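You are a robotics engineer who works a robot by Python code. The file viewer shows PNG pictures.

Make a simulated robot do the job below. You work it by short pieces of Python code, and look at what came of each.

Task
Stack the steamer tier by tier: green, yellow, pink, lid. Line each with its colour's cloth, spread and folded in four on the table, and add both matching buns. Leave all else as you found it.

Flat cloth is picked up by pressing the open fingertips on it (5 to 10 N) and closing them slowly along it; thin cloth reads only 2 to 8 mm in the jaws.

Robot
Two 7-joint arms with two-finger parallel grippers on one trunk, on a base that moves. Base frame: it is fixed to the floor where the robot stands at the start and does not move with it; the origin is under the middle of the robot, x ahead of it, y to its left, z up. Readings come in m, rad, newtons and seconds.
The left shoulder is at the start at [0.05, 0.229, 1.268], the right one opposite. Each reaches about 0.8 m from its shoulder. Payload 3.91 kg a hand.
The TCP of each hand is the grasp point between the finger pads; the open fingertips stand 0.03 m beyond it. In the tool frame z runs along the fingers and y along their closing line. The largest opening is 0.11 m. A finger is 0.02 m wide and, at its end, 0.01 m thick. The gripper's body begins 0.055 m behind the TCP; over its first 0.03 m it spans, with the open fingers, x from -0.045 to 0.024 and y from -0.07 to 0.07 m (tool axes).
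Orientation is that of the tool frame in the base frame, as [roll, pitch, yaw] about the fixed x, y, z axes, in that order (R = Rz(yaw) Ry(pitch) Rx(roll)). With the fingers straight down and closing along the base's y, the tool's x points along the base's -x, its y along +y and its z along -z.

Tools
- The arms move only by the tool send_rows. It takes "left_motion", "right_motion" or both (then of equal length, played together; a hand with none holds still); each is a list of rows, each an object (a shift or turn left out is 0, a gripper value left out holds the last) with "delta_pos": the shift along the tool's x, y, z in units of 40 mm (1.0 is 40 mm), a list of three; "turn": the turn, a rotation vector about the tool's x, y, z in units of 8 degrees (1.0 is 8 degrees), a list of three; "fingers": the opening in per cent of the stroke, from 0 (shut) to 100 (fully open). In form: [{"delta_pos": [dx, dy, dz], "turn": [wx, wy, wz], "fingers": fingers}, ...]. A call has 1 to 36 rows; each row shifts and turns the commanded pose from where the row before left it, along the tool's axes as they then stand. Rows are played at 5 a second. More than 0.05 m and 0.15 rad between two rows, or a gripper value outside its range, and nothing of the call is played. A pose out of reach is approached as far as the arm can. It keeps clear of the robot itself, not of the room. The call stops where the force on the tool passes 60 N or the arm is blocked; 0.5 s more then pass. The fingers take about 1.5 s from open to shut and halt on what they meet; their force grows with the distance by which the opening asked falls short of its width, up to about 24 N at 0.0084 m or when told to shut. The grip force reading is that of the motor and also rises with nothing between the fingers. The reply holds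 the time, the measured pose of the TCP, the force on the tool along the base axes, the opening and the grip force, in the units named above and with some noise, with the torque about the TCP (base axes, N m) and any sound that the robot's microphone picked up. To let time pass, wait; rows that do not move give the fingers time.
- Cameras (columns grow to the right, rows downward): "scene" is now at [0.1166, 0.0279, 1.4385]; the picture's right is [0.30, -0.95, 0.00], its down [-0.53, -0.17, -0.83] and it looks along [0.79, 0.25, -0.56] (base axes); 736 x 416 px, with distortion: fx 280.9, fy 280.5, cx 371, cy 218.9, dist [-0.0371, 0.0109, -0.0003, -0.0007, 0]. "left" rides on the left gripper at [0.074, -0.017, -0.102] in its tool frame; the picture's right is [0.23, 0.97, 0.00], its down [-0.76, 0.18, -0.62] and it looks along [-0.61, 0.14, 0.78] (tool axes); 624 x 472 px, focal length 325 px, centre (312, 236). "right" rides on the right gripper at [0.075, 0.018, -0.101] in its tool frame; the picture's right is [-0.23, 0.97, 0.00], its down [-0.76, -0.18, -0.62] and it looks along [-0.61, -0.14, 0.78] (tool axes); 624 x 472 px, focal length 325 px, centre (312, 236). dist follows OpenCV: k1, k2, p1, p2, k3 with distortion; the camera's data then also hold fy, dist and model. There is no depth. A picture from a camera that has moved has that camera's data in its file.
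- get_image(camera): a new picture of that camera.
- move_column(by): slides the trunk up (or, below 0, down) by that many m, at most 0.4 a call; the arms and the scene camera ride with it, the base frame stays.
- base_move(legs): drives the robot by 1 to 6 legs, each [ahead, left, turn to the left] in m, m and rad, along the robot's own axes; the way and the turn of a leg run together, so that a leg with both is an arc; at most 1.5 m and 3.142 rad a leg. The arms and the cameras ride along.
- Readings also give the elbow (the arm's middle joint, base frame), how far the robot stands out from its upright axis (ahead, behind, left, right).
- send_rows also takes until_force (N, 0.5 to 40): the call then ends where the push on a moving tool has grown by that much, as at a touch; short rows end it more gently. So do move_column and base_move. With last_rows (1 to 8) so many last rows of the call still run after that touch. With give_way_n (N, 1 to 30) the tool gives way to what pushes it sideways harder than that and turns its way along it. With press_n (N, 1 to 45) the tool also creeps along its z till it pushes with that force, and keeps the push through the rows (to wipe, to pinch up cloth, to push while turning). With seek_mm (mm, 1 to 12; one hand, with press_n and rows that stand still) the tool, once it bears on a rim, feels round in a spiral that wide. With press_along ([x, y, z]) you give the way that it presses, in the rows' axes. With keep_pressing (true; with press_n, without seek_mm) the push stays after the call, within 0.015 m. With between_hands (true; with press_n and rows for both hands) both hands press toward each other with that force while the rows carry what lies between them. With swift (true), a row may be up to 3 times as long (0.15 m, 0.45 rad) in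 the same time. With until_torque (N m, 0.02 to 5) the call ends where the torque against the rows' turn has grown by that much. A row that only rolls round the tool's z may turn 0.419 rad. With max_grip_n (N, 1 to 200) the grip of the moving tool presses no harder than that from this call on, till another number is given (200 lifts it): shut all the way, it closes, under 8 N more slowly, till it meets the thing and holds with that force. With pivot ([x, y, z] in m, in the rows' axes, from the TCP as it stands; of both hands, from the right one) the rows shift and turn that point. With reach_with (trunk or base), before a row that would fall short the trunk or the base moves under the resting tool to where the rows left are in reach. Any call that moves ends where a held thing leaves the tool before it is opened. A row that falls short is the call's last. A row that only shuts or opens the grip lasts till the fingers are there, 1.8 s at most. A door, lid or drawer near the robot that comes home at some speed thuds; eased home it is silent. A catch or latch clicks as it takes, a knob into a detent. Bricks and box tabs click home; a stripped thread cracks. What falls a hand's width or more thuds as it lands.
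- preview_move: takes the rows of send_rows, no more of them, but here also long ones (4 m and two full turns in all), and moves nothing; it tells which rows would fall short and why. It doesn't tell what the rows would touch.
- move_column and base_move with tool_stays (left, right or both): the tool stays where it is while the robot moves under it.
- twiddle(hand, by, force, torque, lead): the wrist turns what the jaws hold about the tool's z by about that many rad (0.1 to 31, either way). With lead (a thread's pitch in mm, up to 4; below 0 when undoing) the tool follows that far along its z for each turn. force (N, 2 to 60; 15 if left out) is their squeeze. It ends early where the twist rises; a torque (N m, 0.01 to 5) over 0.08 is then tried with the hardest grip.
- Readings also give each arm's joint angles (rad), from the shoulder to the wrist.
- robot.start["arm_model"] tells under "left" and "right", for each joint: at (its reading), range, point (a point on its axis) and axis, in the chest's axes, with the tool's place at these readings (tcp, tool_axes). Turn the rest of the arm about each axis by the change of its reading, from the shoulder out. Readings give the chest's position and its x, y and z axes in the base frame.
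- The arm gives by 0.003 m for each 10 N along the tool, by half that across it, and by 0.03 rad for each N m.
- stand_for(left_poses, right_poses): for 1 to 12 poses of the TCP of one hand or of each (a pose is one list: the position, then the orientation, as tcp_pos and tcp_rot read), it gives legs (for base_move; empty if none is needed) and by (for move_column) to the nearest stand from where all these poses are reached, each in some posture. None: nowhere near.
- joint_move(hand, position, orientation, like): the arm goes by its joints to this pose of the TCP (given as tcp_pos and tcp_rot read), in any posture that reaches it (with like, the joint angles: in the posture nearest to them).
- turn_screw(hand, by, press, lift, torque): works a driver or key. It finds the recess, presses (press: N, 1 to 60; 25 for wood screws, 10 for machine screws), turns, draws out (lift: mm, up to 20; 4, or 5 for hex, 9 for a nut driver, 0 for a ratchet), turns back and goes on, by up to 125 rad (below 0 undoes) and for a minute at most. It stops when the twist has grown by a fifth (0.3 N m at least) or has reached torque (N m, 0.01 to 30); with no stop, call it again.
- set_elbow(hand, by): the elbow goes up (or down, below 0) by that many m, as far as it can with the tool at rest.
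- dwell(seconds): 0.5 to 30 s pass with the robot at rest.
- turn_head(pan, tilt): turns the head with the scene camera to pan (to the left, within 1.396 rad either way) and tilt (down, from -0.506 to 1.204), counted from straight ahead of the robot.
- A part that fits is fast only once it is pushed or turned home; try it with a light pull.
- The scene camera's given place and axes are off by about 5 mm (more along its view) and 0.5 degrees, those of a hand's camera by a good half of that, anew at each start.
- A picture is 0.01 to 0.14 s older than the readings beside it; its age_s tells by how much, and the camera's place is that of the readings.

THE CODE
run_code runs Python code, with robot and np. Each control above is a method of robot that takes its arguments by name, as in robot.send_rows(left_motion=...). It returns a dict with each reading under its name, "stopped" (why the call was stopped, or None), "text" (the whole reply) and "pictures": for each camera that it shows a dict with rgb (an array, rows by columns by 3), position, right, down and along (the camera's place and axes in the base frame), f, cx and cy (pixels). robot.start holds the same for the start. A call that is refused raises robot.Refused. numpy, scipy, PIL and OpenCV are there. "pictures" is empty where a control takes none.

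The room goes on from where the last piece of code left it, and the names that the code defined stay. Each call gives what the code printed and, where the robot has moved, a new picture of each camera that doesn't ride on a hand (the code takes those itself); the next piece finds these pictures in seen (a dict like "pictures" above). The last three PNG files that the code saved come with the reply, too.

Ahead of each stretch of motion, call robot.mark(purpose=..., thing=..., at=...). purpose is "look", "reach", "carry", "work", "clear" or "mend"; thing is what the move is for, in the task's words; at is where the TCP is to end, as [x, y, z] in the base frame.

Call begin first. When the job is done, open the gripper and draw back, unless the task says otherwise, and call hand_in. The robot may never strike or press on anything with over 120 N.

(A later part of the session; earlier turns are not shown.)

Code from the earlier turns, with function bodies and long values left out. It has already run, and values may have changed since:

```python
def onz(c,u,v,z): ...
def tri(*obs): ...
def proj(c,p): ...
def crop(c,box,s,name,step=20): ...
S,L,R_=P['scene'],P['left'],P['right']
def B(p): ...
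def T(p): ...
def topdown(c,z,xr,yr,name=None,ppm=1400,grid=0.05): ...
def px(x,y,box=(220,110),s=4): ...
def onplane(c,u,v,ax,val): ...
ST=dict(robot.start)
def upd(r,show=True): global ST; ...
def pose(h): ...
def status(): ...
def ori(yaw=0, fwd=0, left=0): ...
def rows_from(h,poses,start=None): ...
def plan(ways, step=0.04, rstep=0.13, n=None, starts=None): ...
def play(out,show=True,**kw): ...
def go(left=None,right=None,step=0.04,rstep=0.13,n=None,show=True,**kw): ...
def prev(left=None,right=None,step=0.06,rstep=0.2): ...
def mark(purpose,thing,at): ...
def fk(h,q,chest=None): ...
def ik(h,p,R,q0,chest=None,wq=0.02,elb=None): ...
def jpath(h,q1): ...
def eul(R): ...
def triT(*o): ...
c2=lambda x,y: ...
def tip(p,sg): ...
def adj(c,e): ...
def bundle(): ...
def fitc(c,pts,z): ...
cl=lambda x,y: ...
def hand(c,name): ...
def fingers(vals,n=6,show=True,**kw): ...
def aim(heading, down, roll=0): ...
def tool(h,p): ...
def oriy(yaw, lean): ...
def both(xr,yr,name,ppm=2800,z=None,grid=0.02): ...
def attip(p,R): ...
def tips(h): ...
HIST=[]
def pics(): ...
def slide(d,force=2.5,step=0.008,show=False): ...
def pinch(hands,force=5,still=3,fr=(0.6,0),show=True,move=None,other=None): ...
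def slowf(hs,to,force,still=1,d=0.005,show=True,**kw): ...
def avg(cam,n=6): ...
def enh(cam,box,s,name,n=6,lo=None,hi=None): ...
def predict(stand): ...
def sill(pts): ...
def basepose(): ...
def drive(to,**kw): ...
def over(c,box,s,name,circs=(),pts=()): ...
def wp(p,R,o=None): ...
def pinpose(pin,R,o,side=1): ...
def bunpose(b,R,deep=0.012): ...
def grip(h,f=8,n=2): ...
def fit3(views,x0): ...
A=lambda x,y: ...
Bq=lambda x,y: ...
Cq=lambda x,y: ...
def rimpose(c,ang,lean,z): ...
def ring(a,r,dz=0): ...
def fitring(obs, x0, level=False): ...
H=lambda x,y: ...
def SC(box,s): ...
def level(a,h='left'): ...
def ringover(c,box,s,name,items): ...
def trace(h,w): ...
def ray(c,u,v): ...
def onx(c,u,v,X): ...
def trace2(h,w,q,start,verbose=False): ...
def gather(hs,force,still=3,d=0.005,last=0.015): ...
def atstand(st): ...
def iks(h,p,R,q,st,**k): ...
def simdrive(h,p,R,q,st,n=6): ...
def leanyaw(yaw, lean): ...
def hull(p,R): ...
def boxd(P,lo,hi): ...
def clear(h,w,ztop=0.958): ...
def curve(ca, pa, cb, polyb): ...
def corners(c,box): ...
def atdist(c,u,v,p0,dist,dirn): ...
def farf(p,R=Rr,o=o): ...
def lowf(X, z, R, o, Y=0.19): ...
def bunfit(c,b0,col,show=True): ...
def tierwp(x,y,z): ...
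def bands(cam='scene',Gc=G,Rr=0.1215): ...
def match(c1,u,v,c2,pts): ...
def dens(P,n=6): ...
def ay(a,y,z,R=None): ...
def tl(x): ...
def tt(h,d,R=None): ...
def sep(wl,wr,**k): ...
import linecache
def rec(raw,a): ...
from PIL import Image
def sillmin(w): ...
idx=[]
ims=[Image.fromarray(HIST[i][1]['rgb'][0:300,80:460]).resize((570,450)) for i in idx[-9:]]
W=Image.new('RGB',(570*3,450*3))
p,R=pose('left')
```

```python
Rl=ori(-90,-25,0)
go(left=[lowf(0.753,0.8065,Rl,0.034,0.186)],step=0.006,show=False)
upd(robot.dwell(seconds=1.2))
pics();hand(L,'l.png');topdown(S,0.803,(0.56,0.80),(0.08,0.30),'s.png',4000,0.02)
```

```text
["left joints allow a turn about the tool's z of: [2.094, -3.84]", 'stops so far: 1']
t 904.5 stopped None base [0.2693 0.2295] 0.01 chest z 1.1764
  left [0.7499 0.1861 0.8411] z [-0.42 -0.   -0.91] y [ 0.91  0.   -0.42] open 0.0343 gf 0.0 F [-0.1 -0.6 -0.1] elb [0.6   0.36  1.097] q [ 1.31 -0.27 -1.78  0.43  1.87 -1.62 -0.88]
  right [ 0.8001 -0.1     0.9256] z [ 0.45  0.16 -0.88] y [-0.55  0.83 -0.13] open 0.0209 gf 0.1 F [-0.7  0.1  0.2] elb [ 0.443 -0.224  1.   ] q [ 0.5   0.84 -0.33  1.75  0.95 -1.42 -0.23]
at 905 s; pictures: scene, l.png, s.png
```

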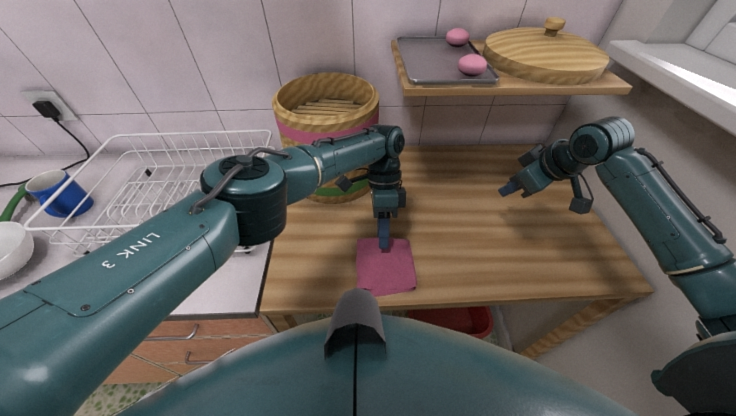

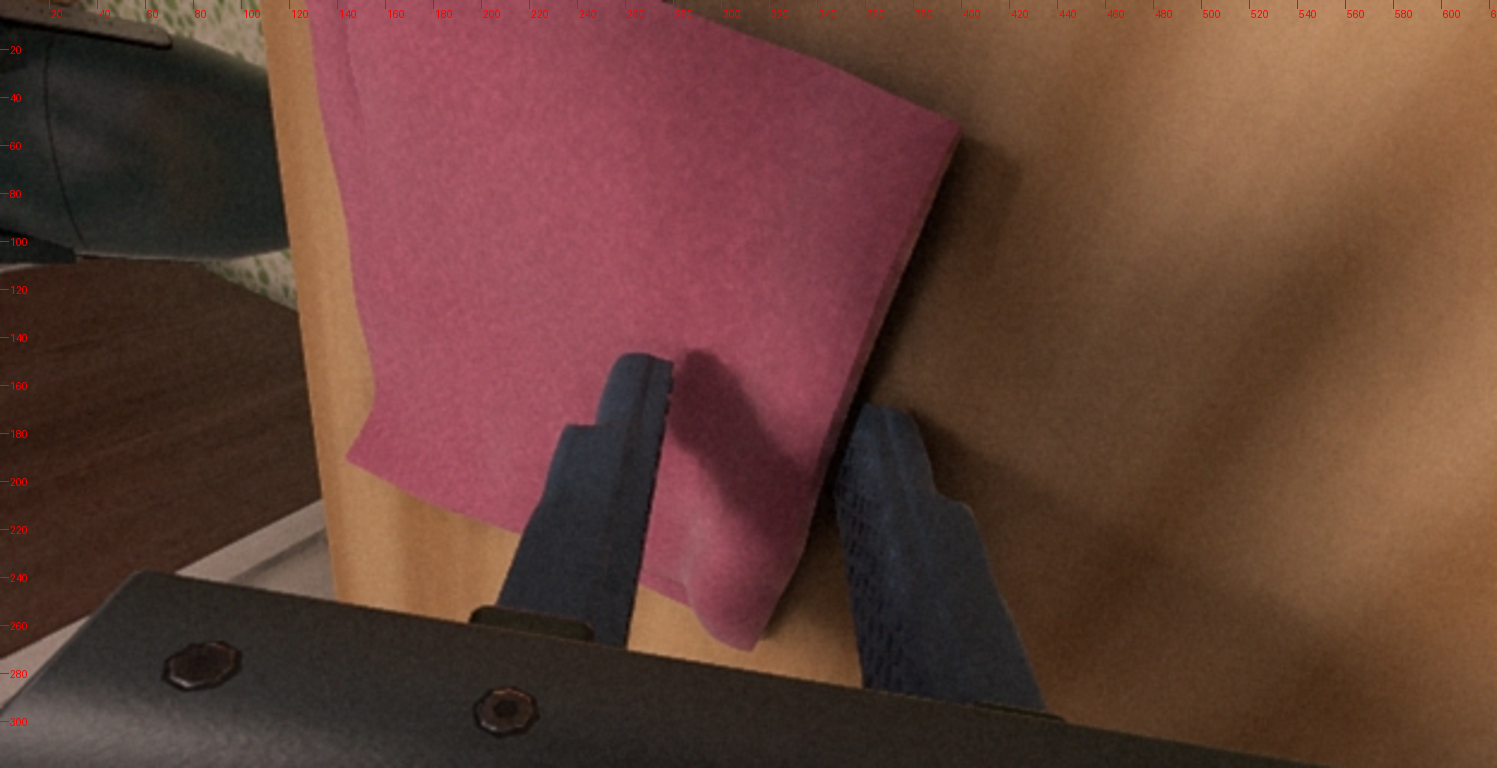

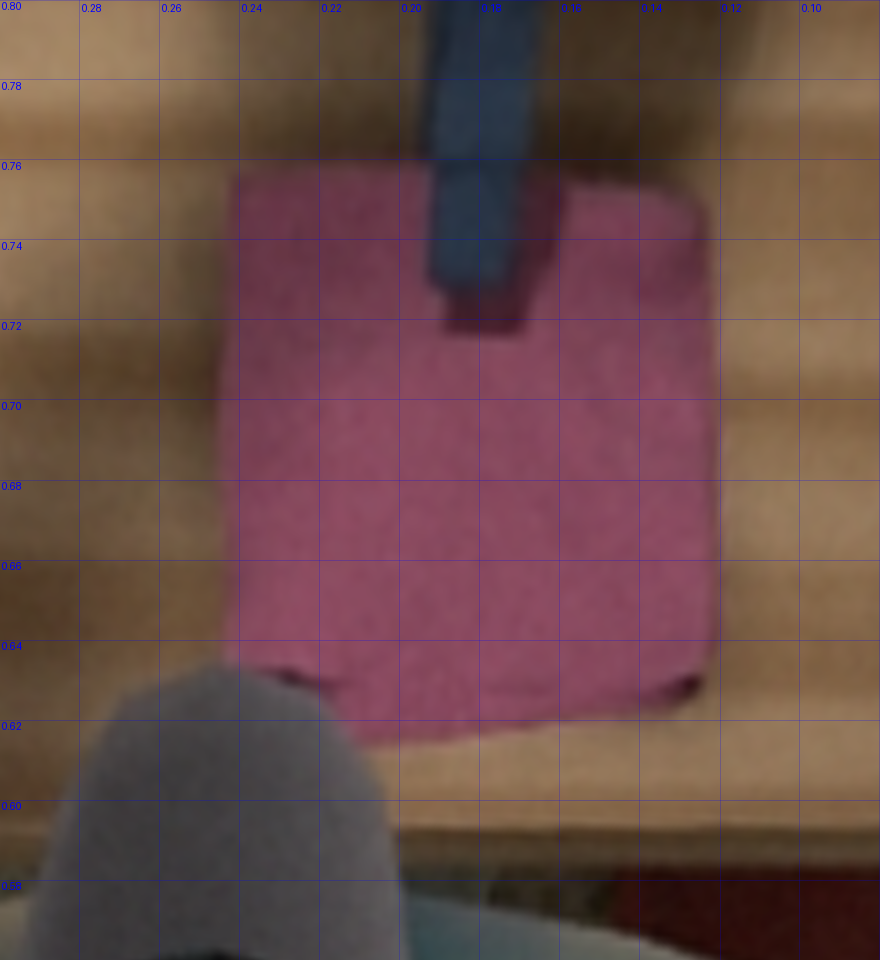

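```python
enh('scene',(345,225,430,305),13,'s.png',n=6,lo=20,hi=130)
enh('left',(260,30,440,290),4.4,'l.png',n=6,lo=10,hi=110)
pics()
Sl=dens([(357,238),(365,237),(377,237.5)]);Sr=dens([(389,238),(398,239),(405,239.5),(408,241)])
for u,v in[(399,53),(385,90),(368,130),(358,155)]: print(u,v,match(L,u,v,S,Sl))
for u,v in[(333,230),(325,248),(313,270)]: print(u,v,match(L,u,v,S,Sr))
for z in(0.805,0.81,0.815): print(z,T(onz(L,354,165,z)),T(onz(L,342,200,z)))
```

```text
399 53 ((array([0.7538, 0.2428, 0.809 ]), [0.0012, 0.0012]), np.float64(357.0), np.float64(238.0))
385 90 ((array([0.7538, 0.231 , 0.8109]), [0.0004, 0.0004]), np.float64(361.8), np.float64(237.4))
368 130 ((array([0.7529, 0.2169, 0.8133]), [0.0009, 0.0009]), np.float64(367.4), np.float64(237.1))
358 155 ((array([0.7522, 0.2059, 0.8131]), [0.0012, 0.0012]), np.float64(372.2), np.float64(237.3))
333 230 ((array([0.7517, 0.1597, 0.8066]), [0.0005, 0.0005]), np.float64(392.6), np.float64(238.4))
325 248 ((array([0.7505, 0.1442, 0.8043]), [0.0002, 0.0002]), np.float64(399.4), np.float64(239.1))
313 270 ((array([0.747 , 0.1238, 0.8019]), [0.0013, 0.0013]), np.float64(408.0), np.float64(241.0))
0.805 [0.7508 0.1962 0.805 ] [0.7509 0.1768 0.805 ]
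0.81 [0.7518 0.1984 0.81  ] [0.7518 0.1797 0.81  ]
0.815 [0.7527 0.2007 0.815 ] [0.7528 0.1826 0.815 ]
at 905 s; pictures: s.png, l.png
```

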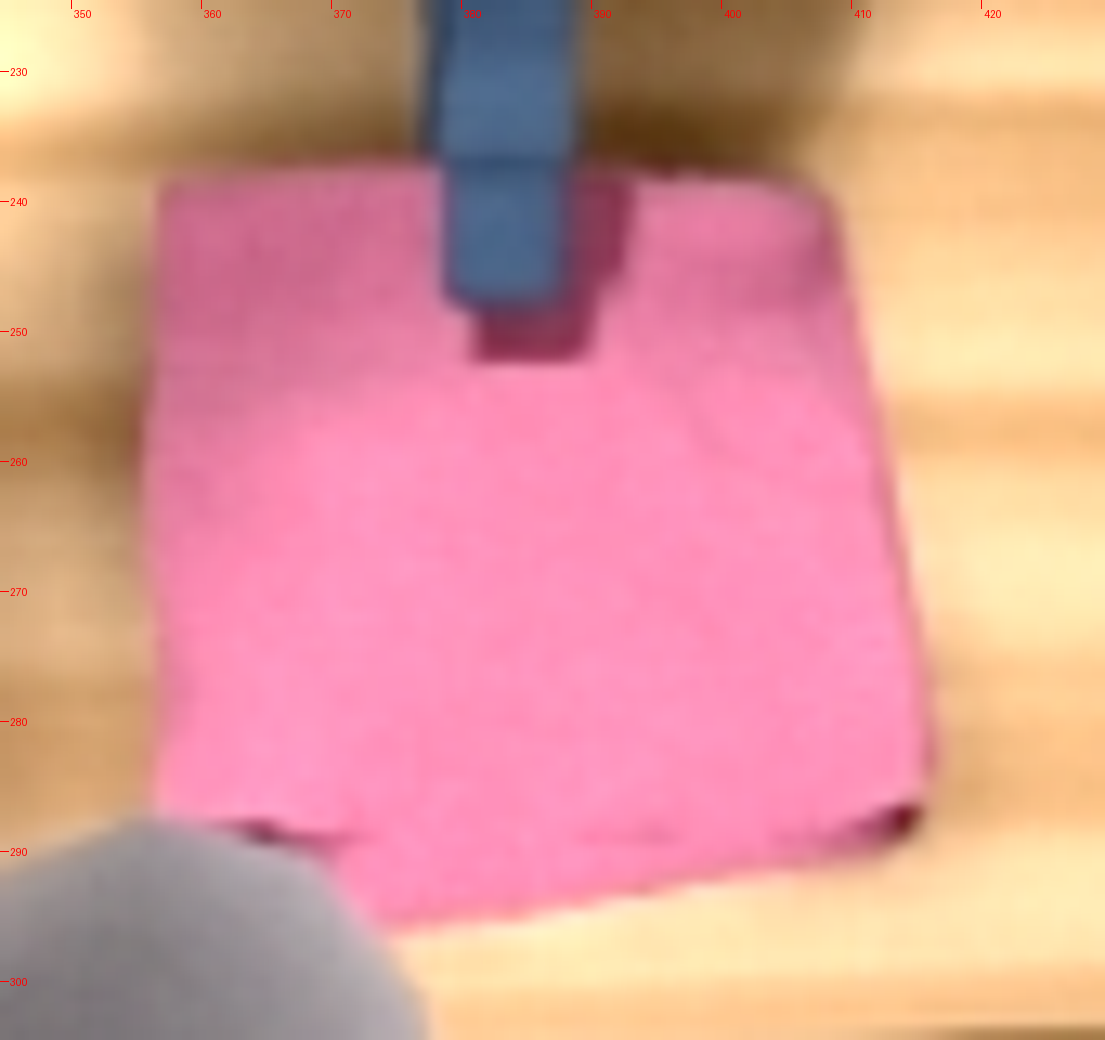

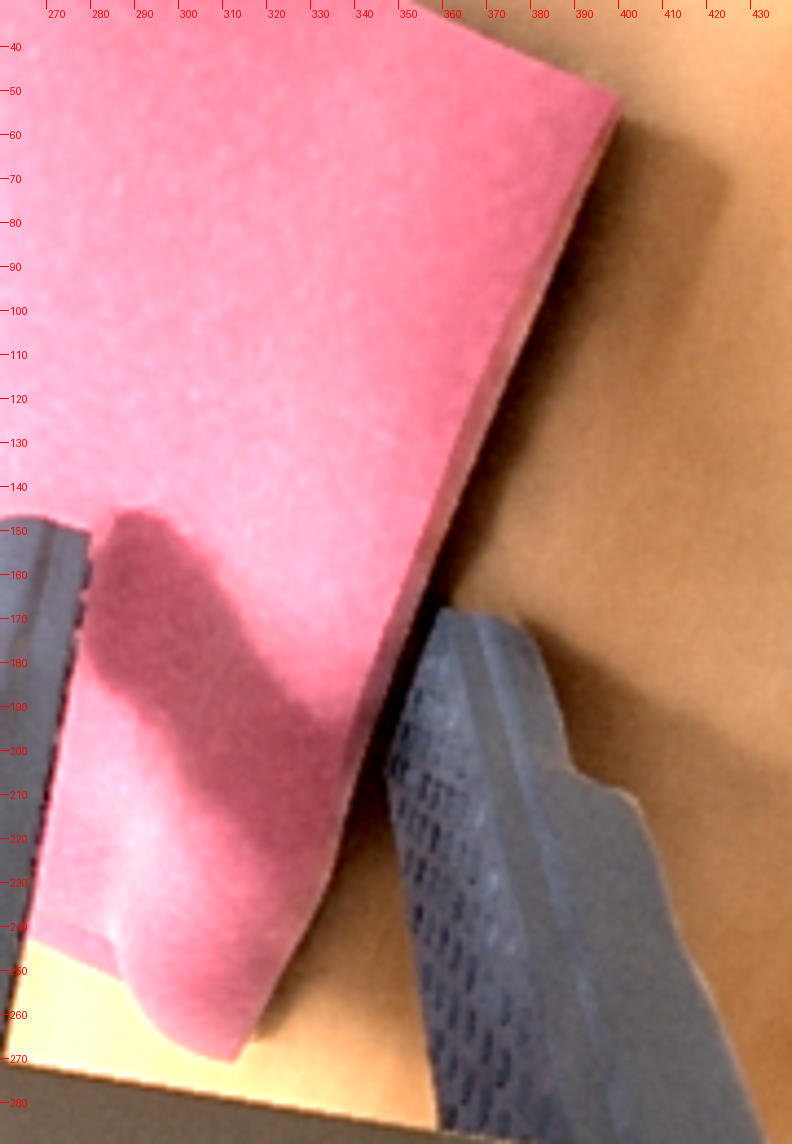

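```python
Rl=ori(-90,-22,0)
mark('reach','pink cloth',lowf(0.735,0.806,Rl,0.03)[0])
go(left=[lowf(0.758,0.8038,Rl,0.034,0.19)],step=0.006,show=False)
upd(robot.dwell(seconds=0.8))
pics();hand(L,'l.png')
```

```text
["left joints allow a turn about the tool's z of: [2.094, -3.84]", 'stops so far: 1']
t 906.3 stopped None base [0.2693 0.2295] 0.01 chest z 1.1764
  left [0.7537 0.1899 0.8381] z [-0.37  0.   -0.93] y [ 0.93 -0.   -0.37] open 0.0343 gf 0.0 F [ 0.1 -0.6  0.2] elb [0.607 0.378 1.1  ] q [ 1.32 -0.21 -1.78  0.56  1.84 -1.56 -0.83]
  right [ 0.8001 -0.1     0.9256] z [ 0.45  0.16 -0.88] y [-0.55  0.83 -0.13] open 0.0209 gf 0.0 F [-0.4  0.3  0.4] elb [ 0.443 -0.224  1.   ] q [ 0.5   0.84 -0.33  1.75  0.95 -1.42 -0.23]
at 906 s; pictures: scene, l.png
```

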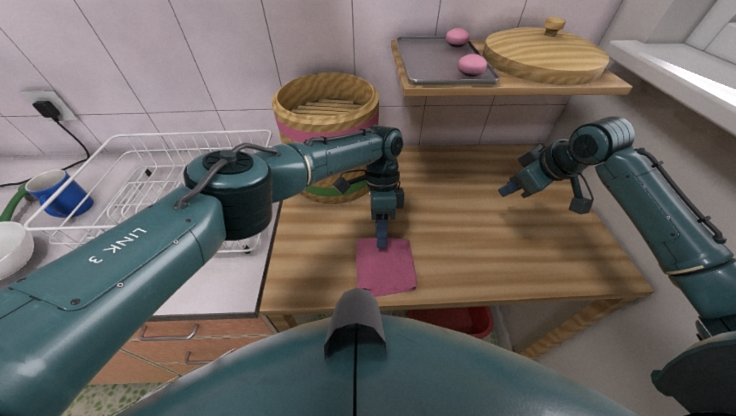

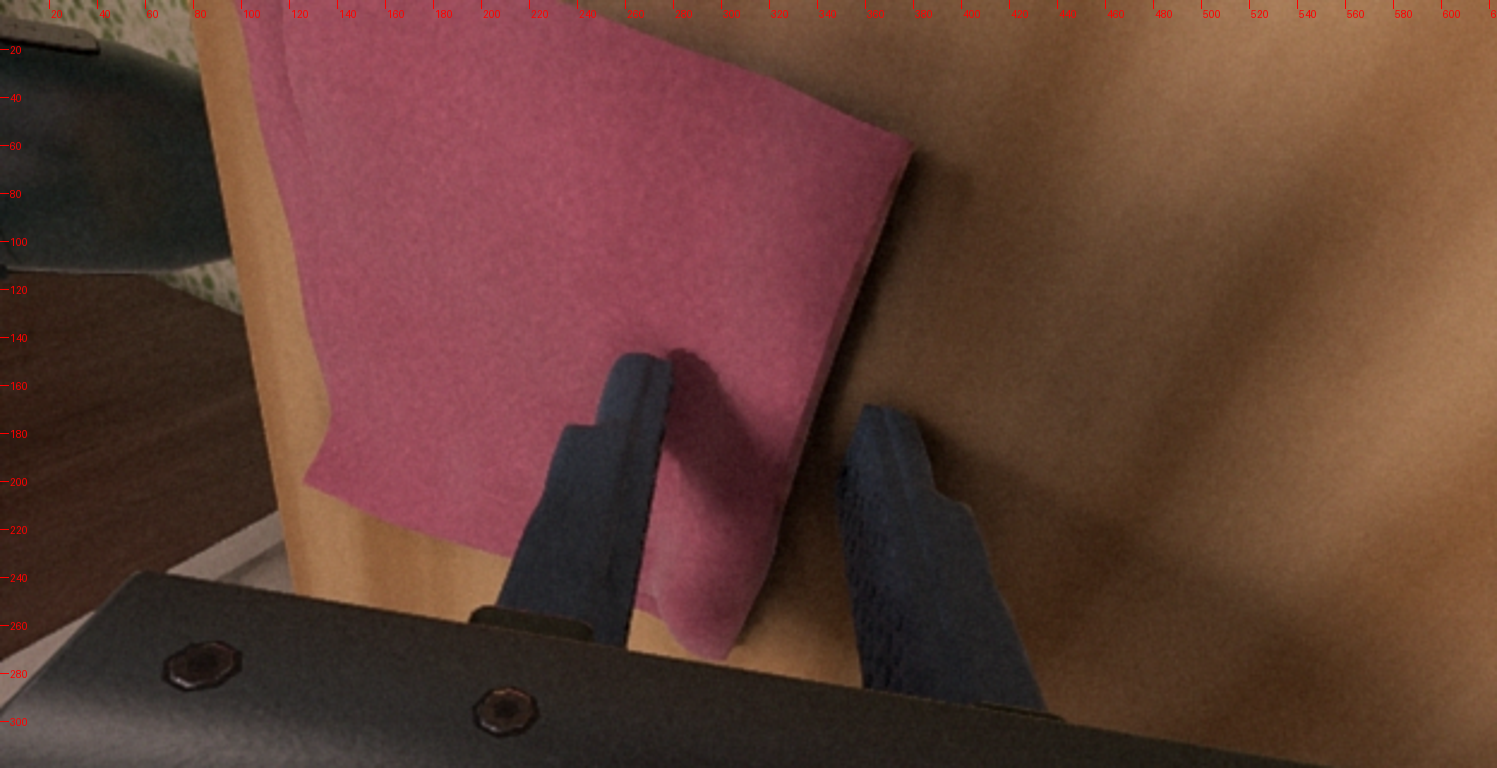

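```python
seq=[(0.749,0.804,-24,0.034),(0.744,0.8095,-24,0.032),(0.738,0.818,-21,0.026),(0.731,0.825,-17,0.019),(0.726,0.828,-14,0.014)]
play({'left':[lowf(X,z,ori(-90,f,0),o,0.19) for X,z,f,o in [(0.753,0.804,-23,0.034)]+seq]})
pics();hand(L,'l.png');topdown(S,0.803,(0.56,0.80),(0.08,0.30),'s.png',4000,0.02)
```

```text
["left joints allow a turn about the tool's z of: [2.443, -3.84]", 'stops so far: 1']
t 907.9 stopped None base [0.2693 0.2295] 0.01 chest z 1.1766
  left [0.7268 0.1899 0.8578] z [-0.24 -0.   -0.97] y [ 0.97 -0.   -0.24] open 0.0139 gf 0.0 F [ 0.2 -0.5  0. ] elb [0.623 0.436 1.13 ] q [ 1.44 -0.02 -1.84  1.07  1.79 -1.39 -0.53]
  right [ 0.8001 -0.1     0.9255] z [ 0.45  0.16 -0.88] y [-0.55  0.83 -0.13] open 0.0209 gf 0.2 F [-0.6  0.1  0.4] elb [ 0.443 -0.224  1.   ] q [ 0.5   0.84 -0.33  1.75  0.95 -1.42 -0.23]
at 908 s; pictures: scene, l.png, s.png
```

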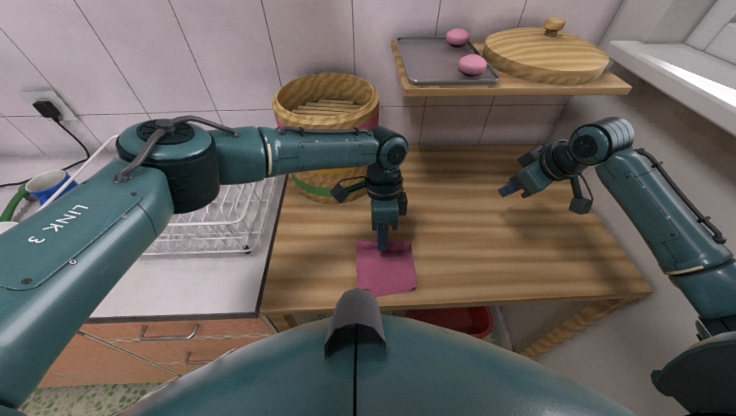

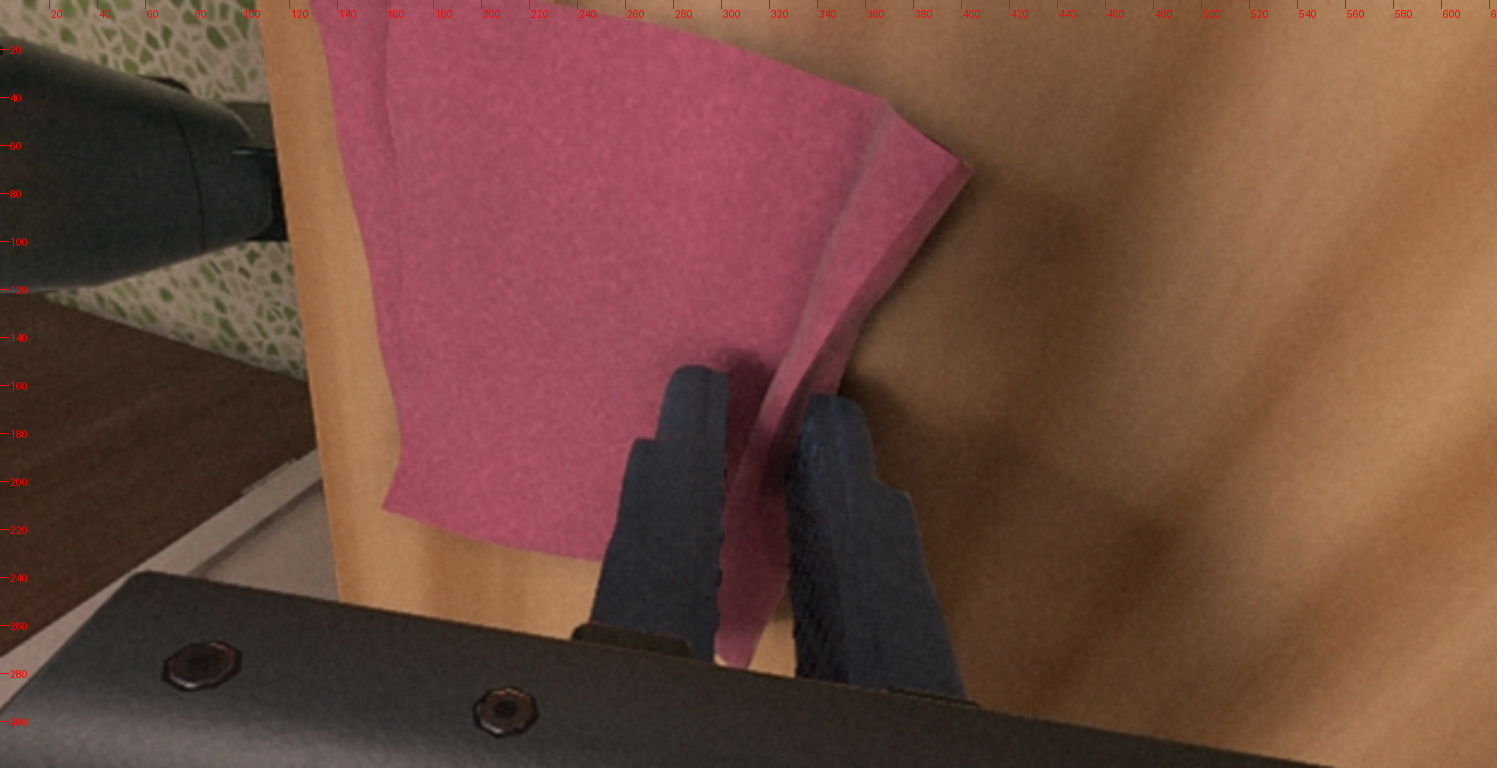

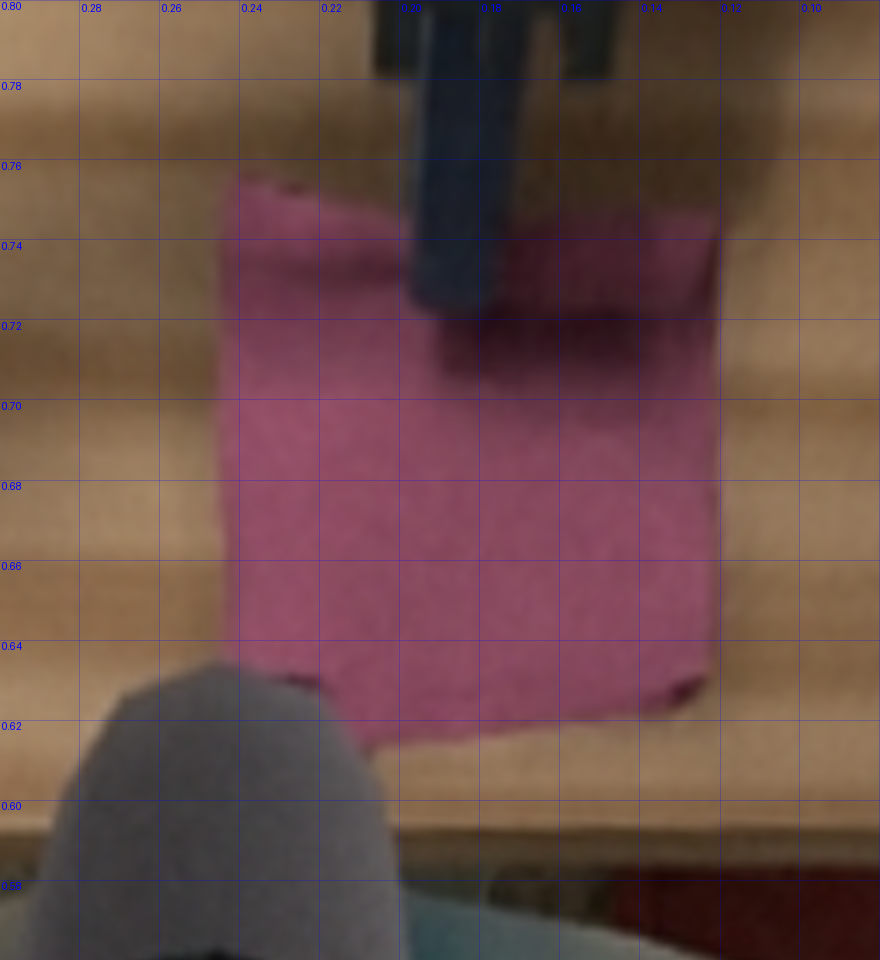

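```python
seq=[(0.7255,0.824,-13,0.018),(0.725,0.819,-11,0.018),(0.7245,0.814,-9,0.018),(0.724,0.811,-8,0.018)]
play({'left':[lowf(X,z,ori(-90,f,0),o,0.19) for X,z,f,o in seq]})
pics();hand(L,'l.png');topdown(S,0.803,(0.56,0.80),(0.08,0.30),'s.png',4000,0.02)
```

```text
["left joints allow a turn about the tool's z of: [2.443, -3.491]", 'stops so far: 1']
t 909.2 stopped None base [0.2693 0.2295] 0.01 chest z 1.1766
  left [0.7184 0.1901 0.8421] z [-0.14  0.   -0.99] y [ 0.99  0.   -0.14] open 0.0179 gf 0.0 F [ 0.1 -0.5  0.2] elb [0.623 0.446 1.129] q [ 1.44  0.01 -1.88  1.19  1.7  -1.29 -0.42]
  right [ 0.8001 -0.1     0.9257] z [ 0.45  0.16 -0.88] y [-0.55  0.83 -0.13] open 0.0209 gf 0.1 F [-0.8  0.1  0.5] elb [ 0.443 -0.224  1.   ] q [ 0.5   0.84 -0.33  1.75  0.95 -1.42 -0.23]
at 909 s; pictures: scene, l.png, s.png
```

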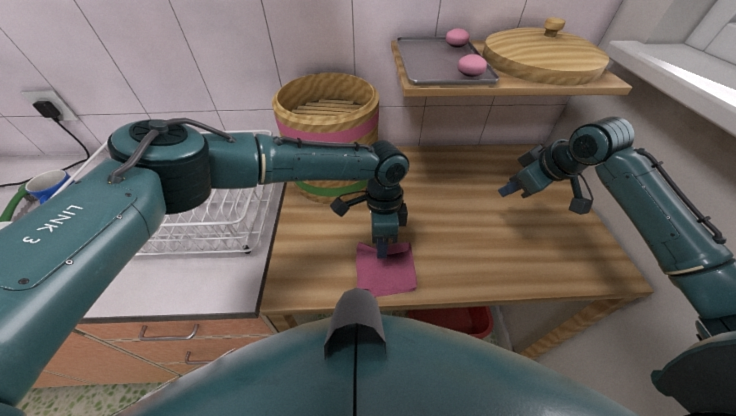

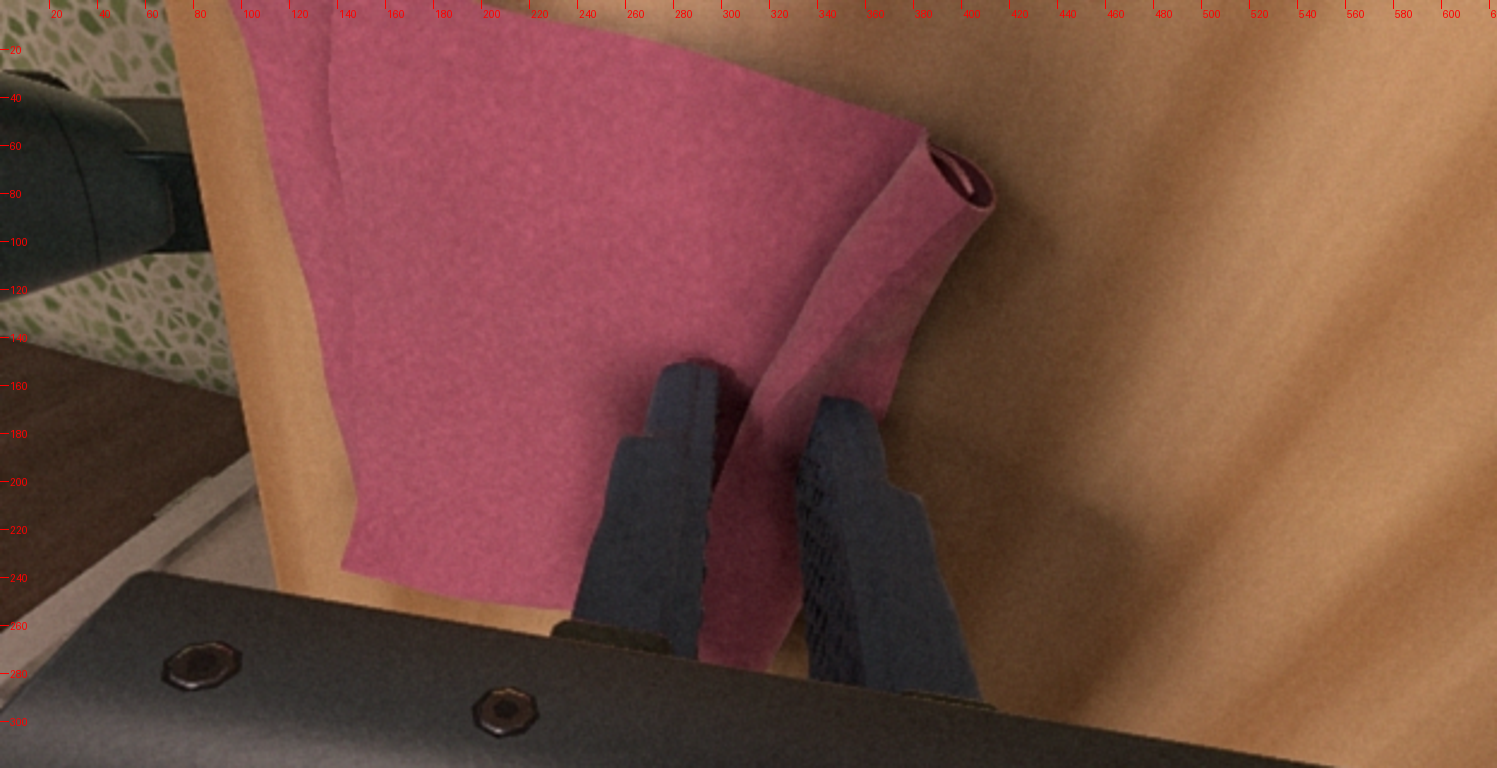

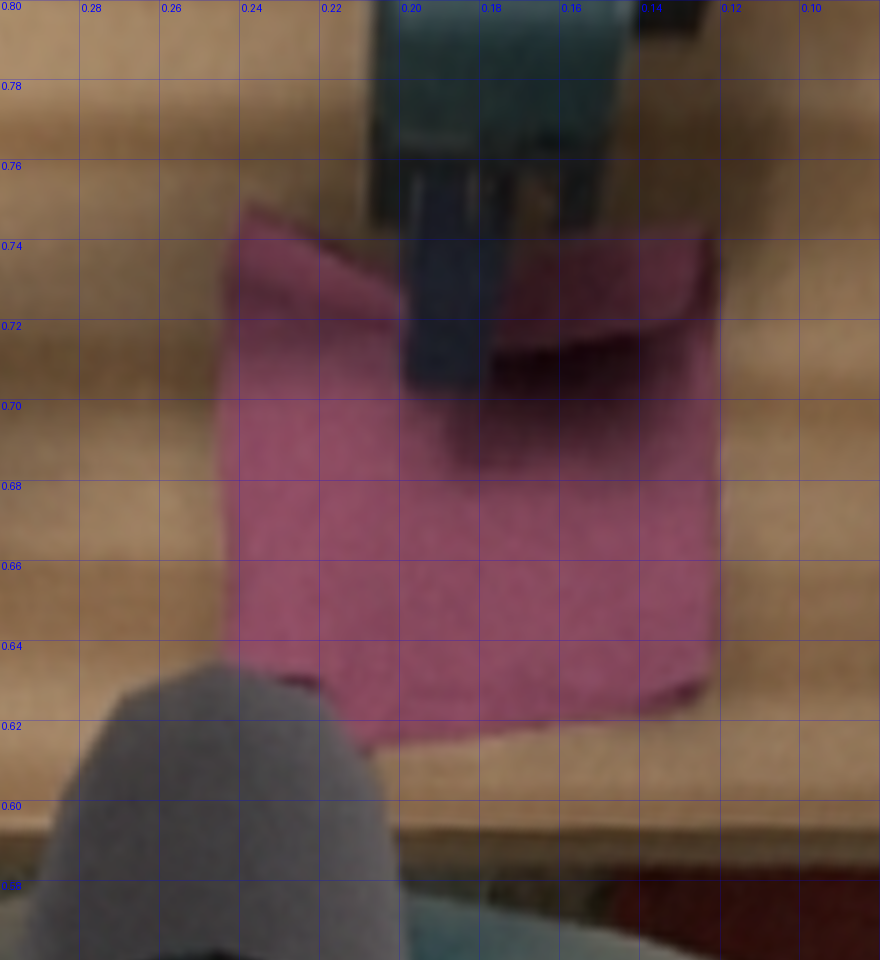

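```python
seq=[(0.727,0.8135,-8,0.018),(0.732,0.8145,-8,0.018),(0.736,0.813,-8,0.018),(0.737,0.809,-9,0.018)]
play({'left':[lowf(X,z,ori(-90,f,0),o,0.189) for X,z,f,o in seq]})
pics();hand(L,'l.png');topdown(S,0.803,(0.56,0.80),(0.08,0.30),'s.png',4000,0.02)
```

```text
["left joints allow a turn about the tool's z of: [2.443, -3.491]", 'stops so far: 1']
t 910.4 stopped None base [0.2693 0.2295] 0.01 chest z 1.176
  left [0.733  0.1885 0.8406] z [-0.16  0.   -0.99] y [ 0.99  0.   -0.16] open 0.0179 gf 0.1 F [ 0.1 -0.2  0.3] elb [0.623 0.435 1.127] q [ 1.43 -0.03 -1.88  1.09  1.74 -1.31 -0.49]
  right [ 0.8001 -0.1     0.9256] z [ 0.45  0.16 -0.88] y [-0.55  0.83 -0.13] open 0.0209 gf 0.1 F [-0.7  0.2  0.4] elb [ 0.443 -0.224  0.999] q [ 0.5   0.84 -0.33  1.75  0.95 -1.42 -0.23]
at 910 s; pictures: scene, l.png, s.png
```

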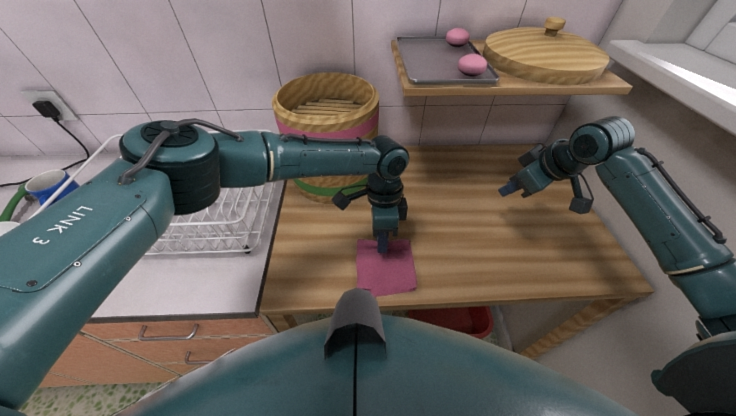

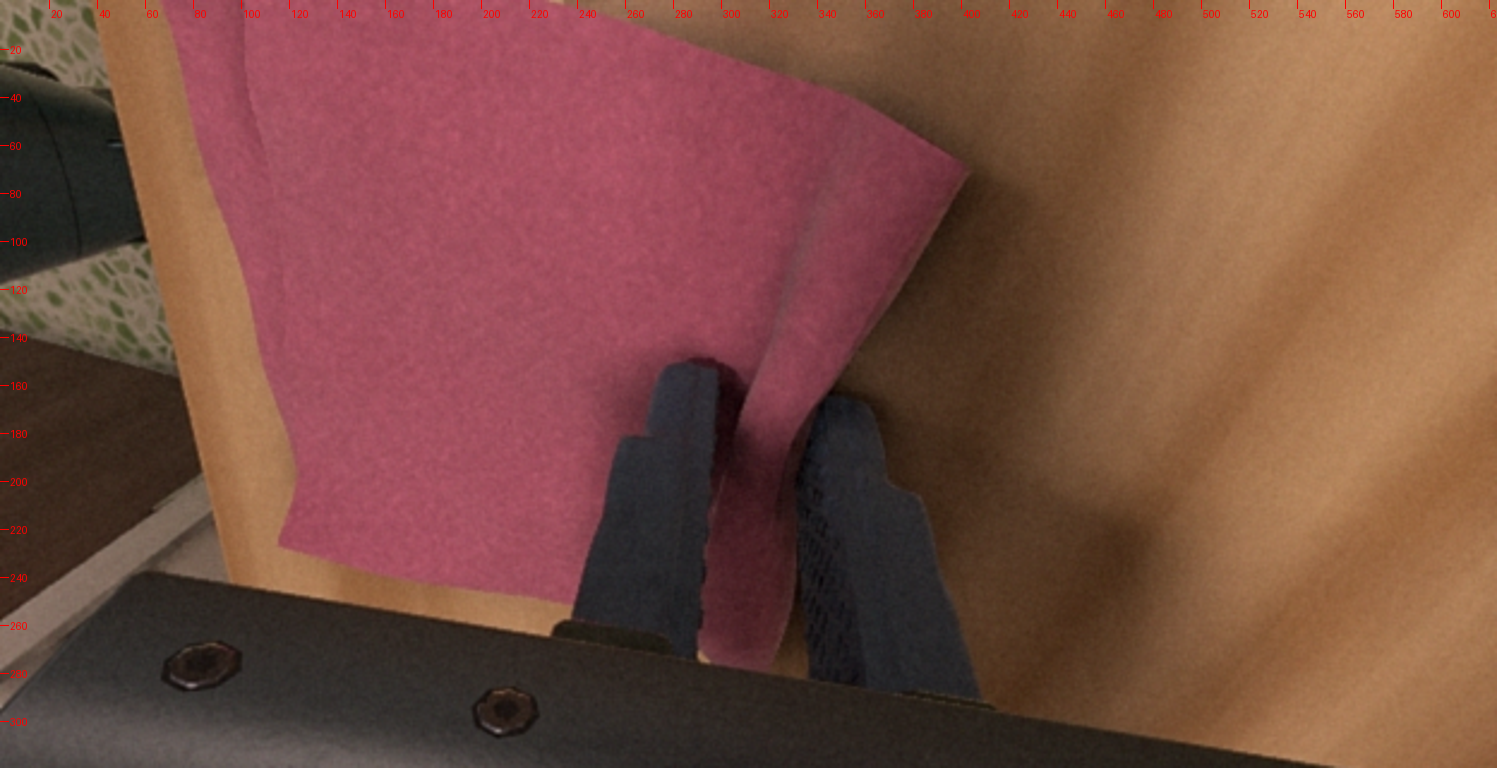

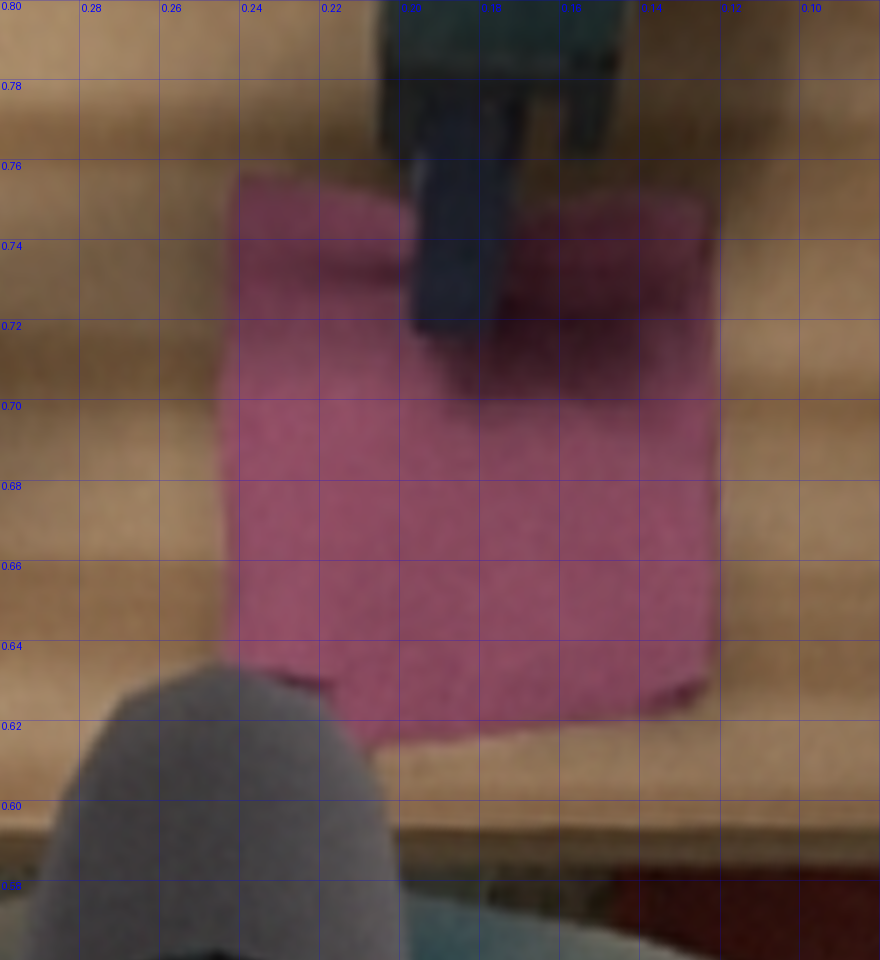

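```python
Rl=ori(-90,-9,0)
play({'left':[wp((0.726,0.189,0.8085),Rl,0.014)]},False)
upd(robot.send_rows(left_motion=[{'fingers':0}],max_grip_n=200))
pics();hand(L,'l0.png')
if ST['left_gripper_force']>15 and ST['left_opening']>0.0022:
    mark('carry','pink cloth',(0.72,0.2,1.0))
    go(left=[wp((0.722,0.189,0.835),Rl),wp((0.708,0.19,0.885),ori(-90,-4,0))],step=0.02)
    pics();hand(L,'l.png');crop(S,(320,200,440,310),8,'s.png',10)
```

```text
["left joints allow a turn about the tool's z of: [2.443, -3.491]", 'stops so far: 1']
t 916.3 stopped None base [0.2693 0.2295] 0.01 chest z 1.176
  left [0.7316 0.189  0.8386] z [-0.16 -0.   -0.99] y [ 0.99  0.   -0.16] open 0.0023 gf 6.3 F [-0.1 -0.4  0.3] elb [0.622 0.437 1.126] q [ 1.43 -0.02 -1.88  1.1   1.73 -1.3  -0.48]
  right [ 0.8001 -0.1     0.9256] z [ 0.45  0.16 -0.88] y [-0.55  0.83 -0.13] open 0.0209 gf 0.0 F [-0.9  0.2  0.3] elb [ 0.443 -0.224  0.999] q [ 0.5   0.84 -0.33  1.75  0.95 -1.42 -0.23]
at 916 s; pictures: scene, l0.png
```

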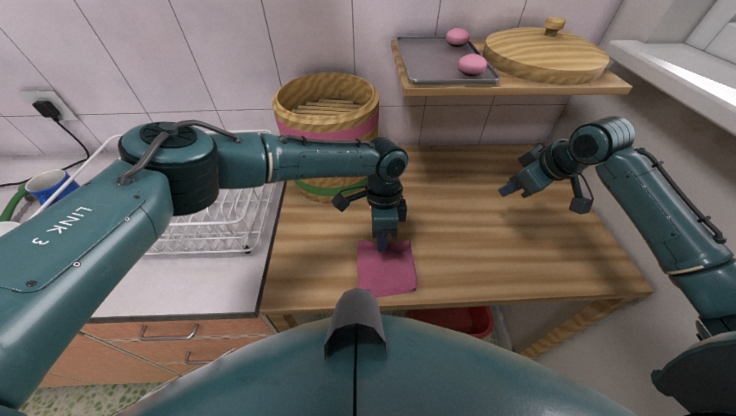

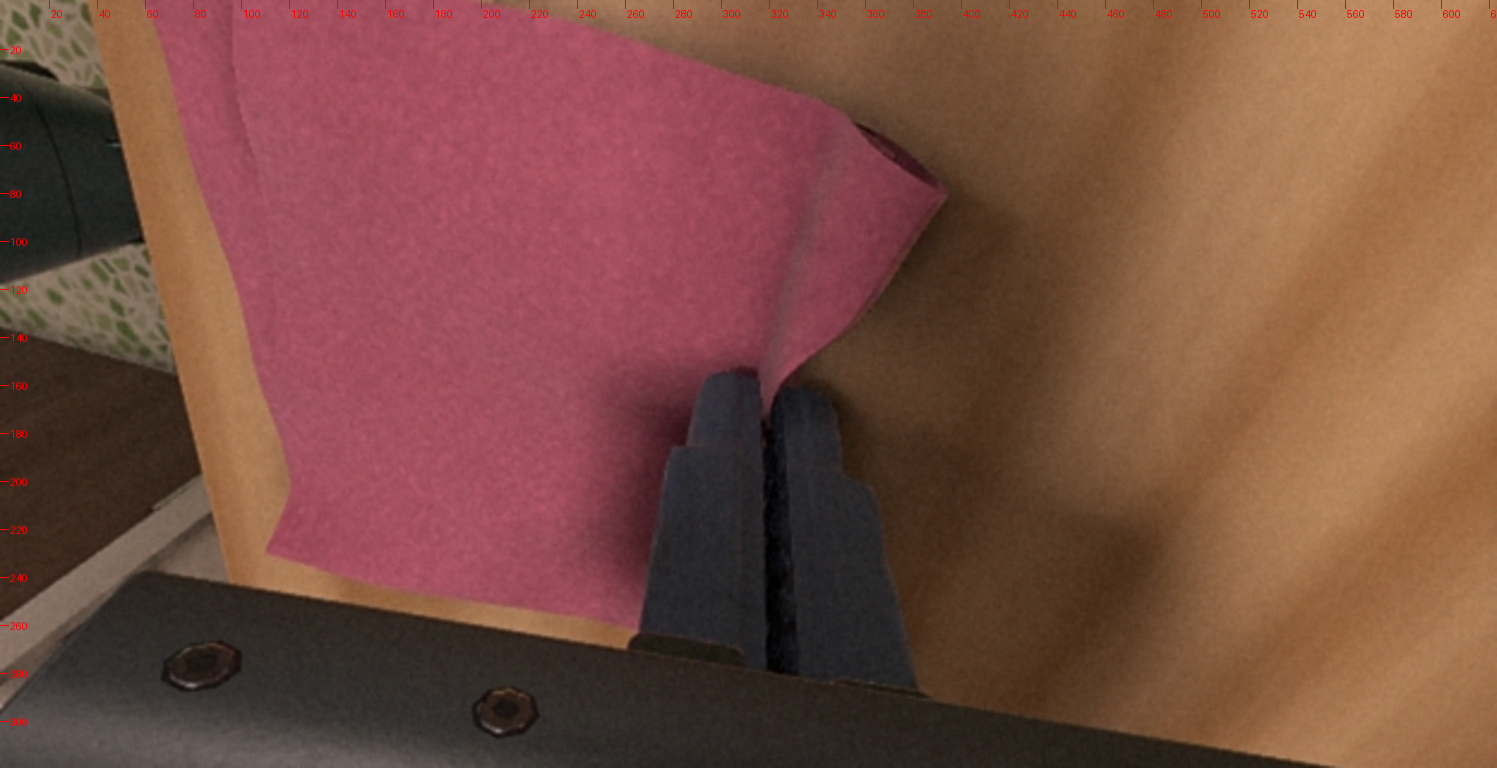

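```python
r=upd(robot.send_rows(left_motion=[{'delta_pos':[0,0,0],'fingers':0}]*4))
print(ST['left_opening'])
enh('left',(280,20,420,220),6,'l.png',n=6,lo=10,hi=110)
```

```text
t 917.2 stopped None base [0.2693 0.2295] 0.01 chest z 1.176
  left [0.7316 0.189  0.8386] z [-0.16 -0.   -0.99] y [ 0.99  0.   -0.16] open 0.0023 gf 6.4 F [ 0.  -0.4  0.2] elb [0.622 0.437 1.126] q [ 1.43 -0.02 -1.88  1.1   1.73 -1.3  -0.48]
  right [ 0.8001 -0.1     0.9256] z [ 0.45  0.16 -0.88] y [-0.55  0.83 -0.13] open 0.0209 gf 0.1 F [-0.6  0.4  0.4] elb [ 0.443 -0.224  0.999] q [ 0.5   0.84 -0.33  1.75  0.95 -1.42 -0.23]
0.0023
at 917 s; pictures: scene, l.png
```

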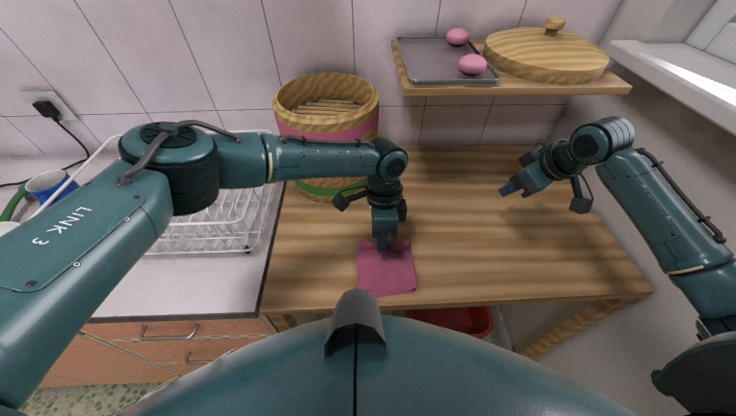

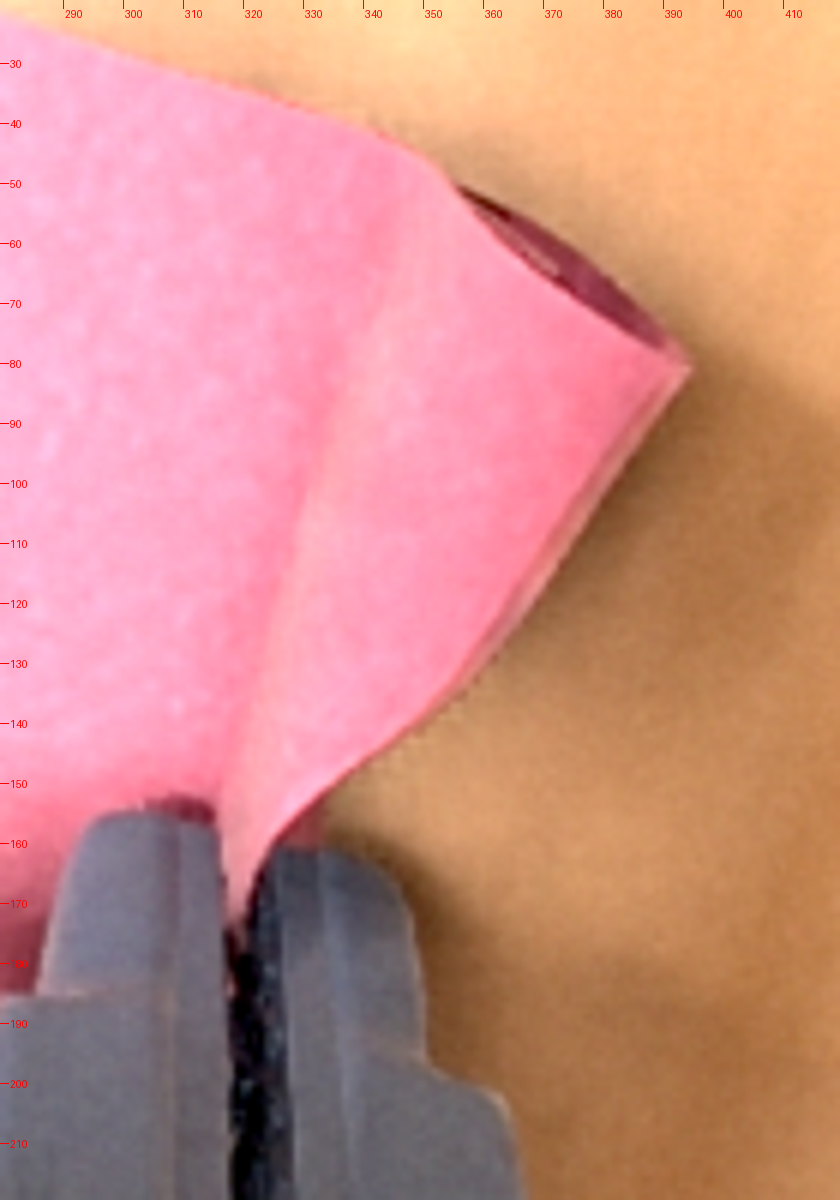

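```python
r=upd(robot.send_rows(left_motion=[{'delta_pos':[0,0,-0.015],'fingers':0}]*2+[{'delta_pos':[0,0,0],'fingers':0}]*2,max_grip_n=200))
print([l for l in r['text'].split('\n') if l.split(':')[0] not in robot.start])
```

```text
t 918.1 stopped None base [0.2693 0.2295] 0.01 chest z 1.176
  left [0.7314 0.1891 0.8396] z [-0.16 -0.   -0.99] y [ 0.99  0.   -0.16] open 0.0023 gf 6.4 F [-0.  -0.5  0. ] elb [0.622 0.437 1.127] q [ 1.43 -0.02 -1.88  1.1   1.73 -1.3  -0.48]
  right [ 0.8001 -0.1     0.9256] z [ 0.45  0.16 -0.88] y [-0.55  0.83 -0.13] open 0.0209 gf 0.0 F [-0.7  0.2  0.5] elb [ 0.443 -0.224  0.999] q [ 0.5   0.84 -0.33  1.75  0.95 -1.42 -0.23]
['left_mean force: [0.06, -0.47, -0.05]', 'right_mean force: [-0.71, -0.01, 0.35]', "left joints allow a turn about the tool's z of: [2.443, -3.491]", 'stops so far: 1']
at 918 s; pictures: scene
```

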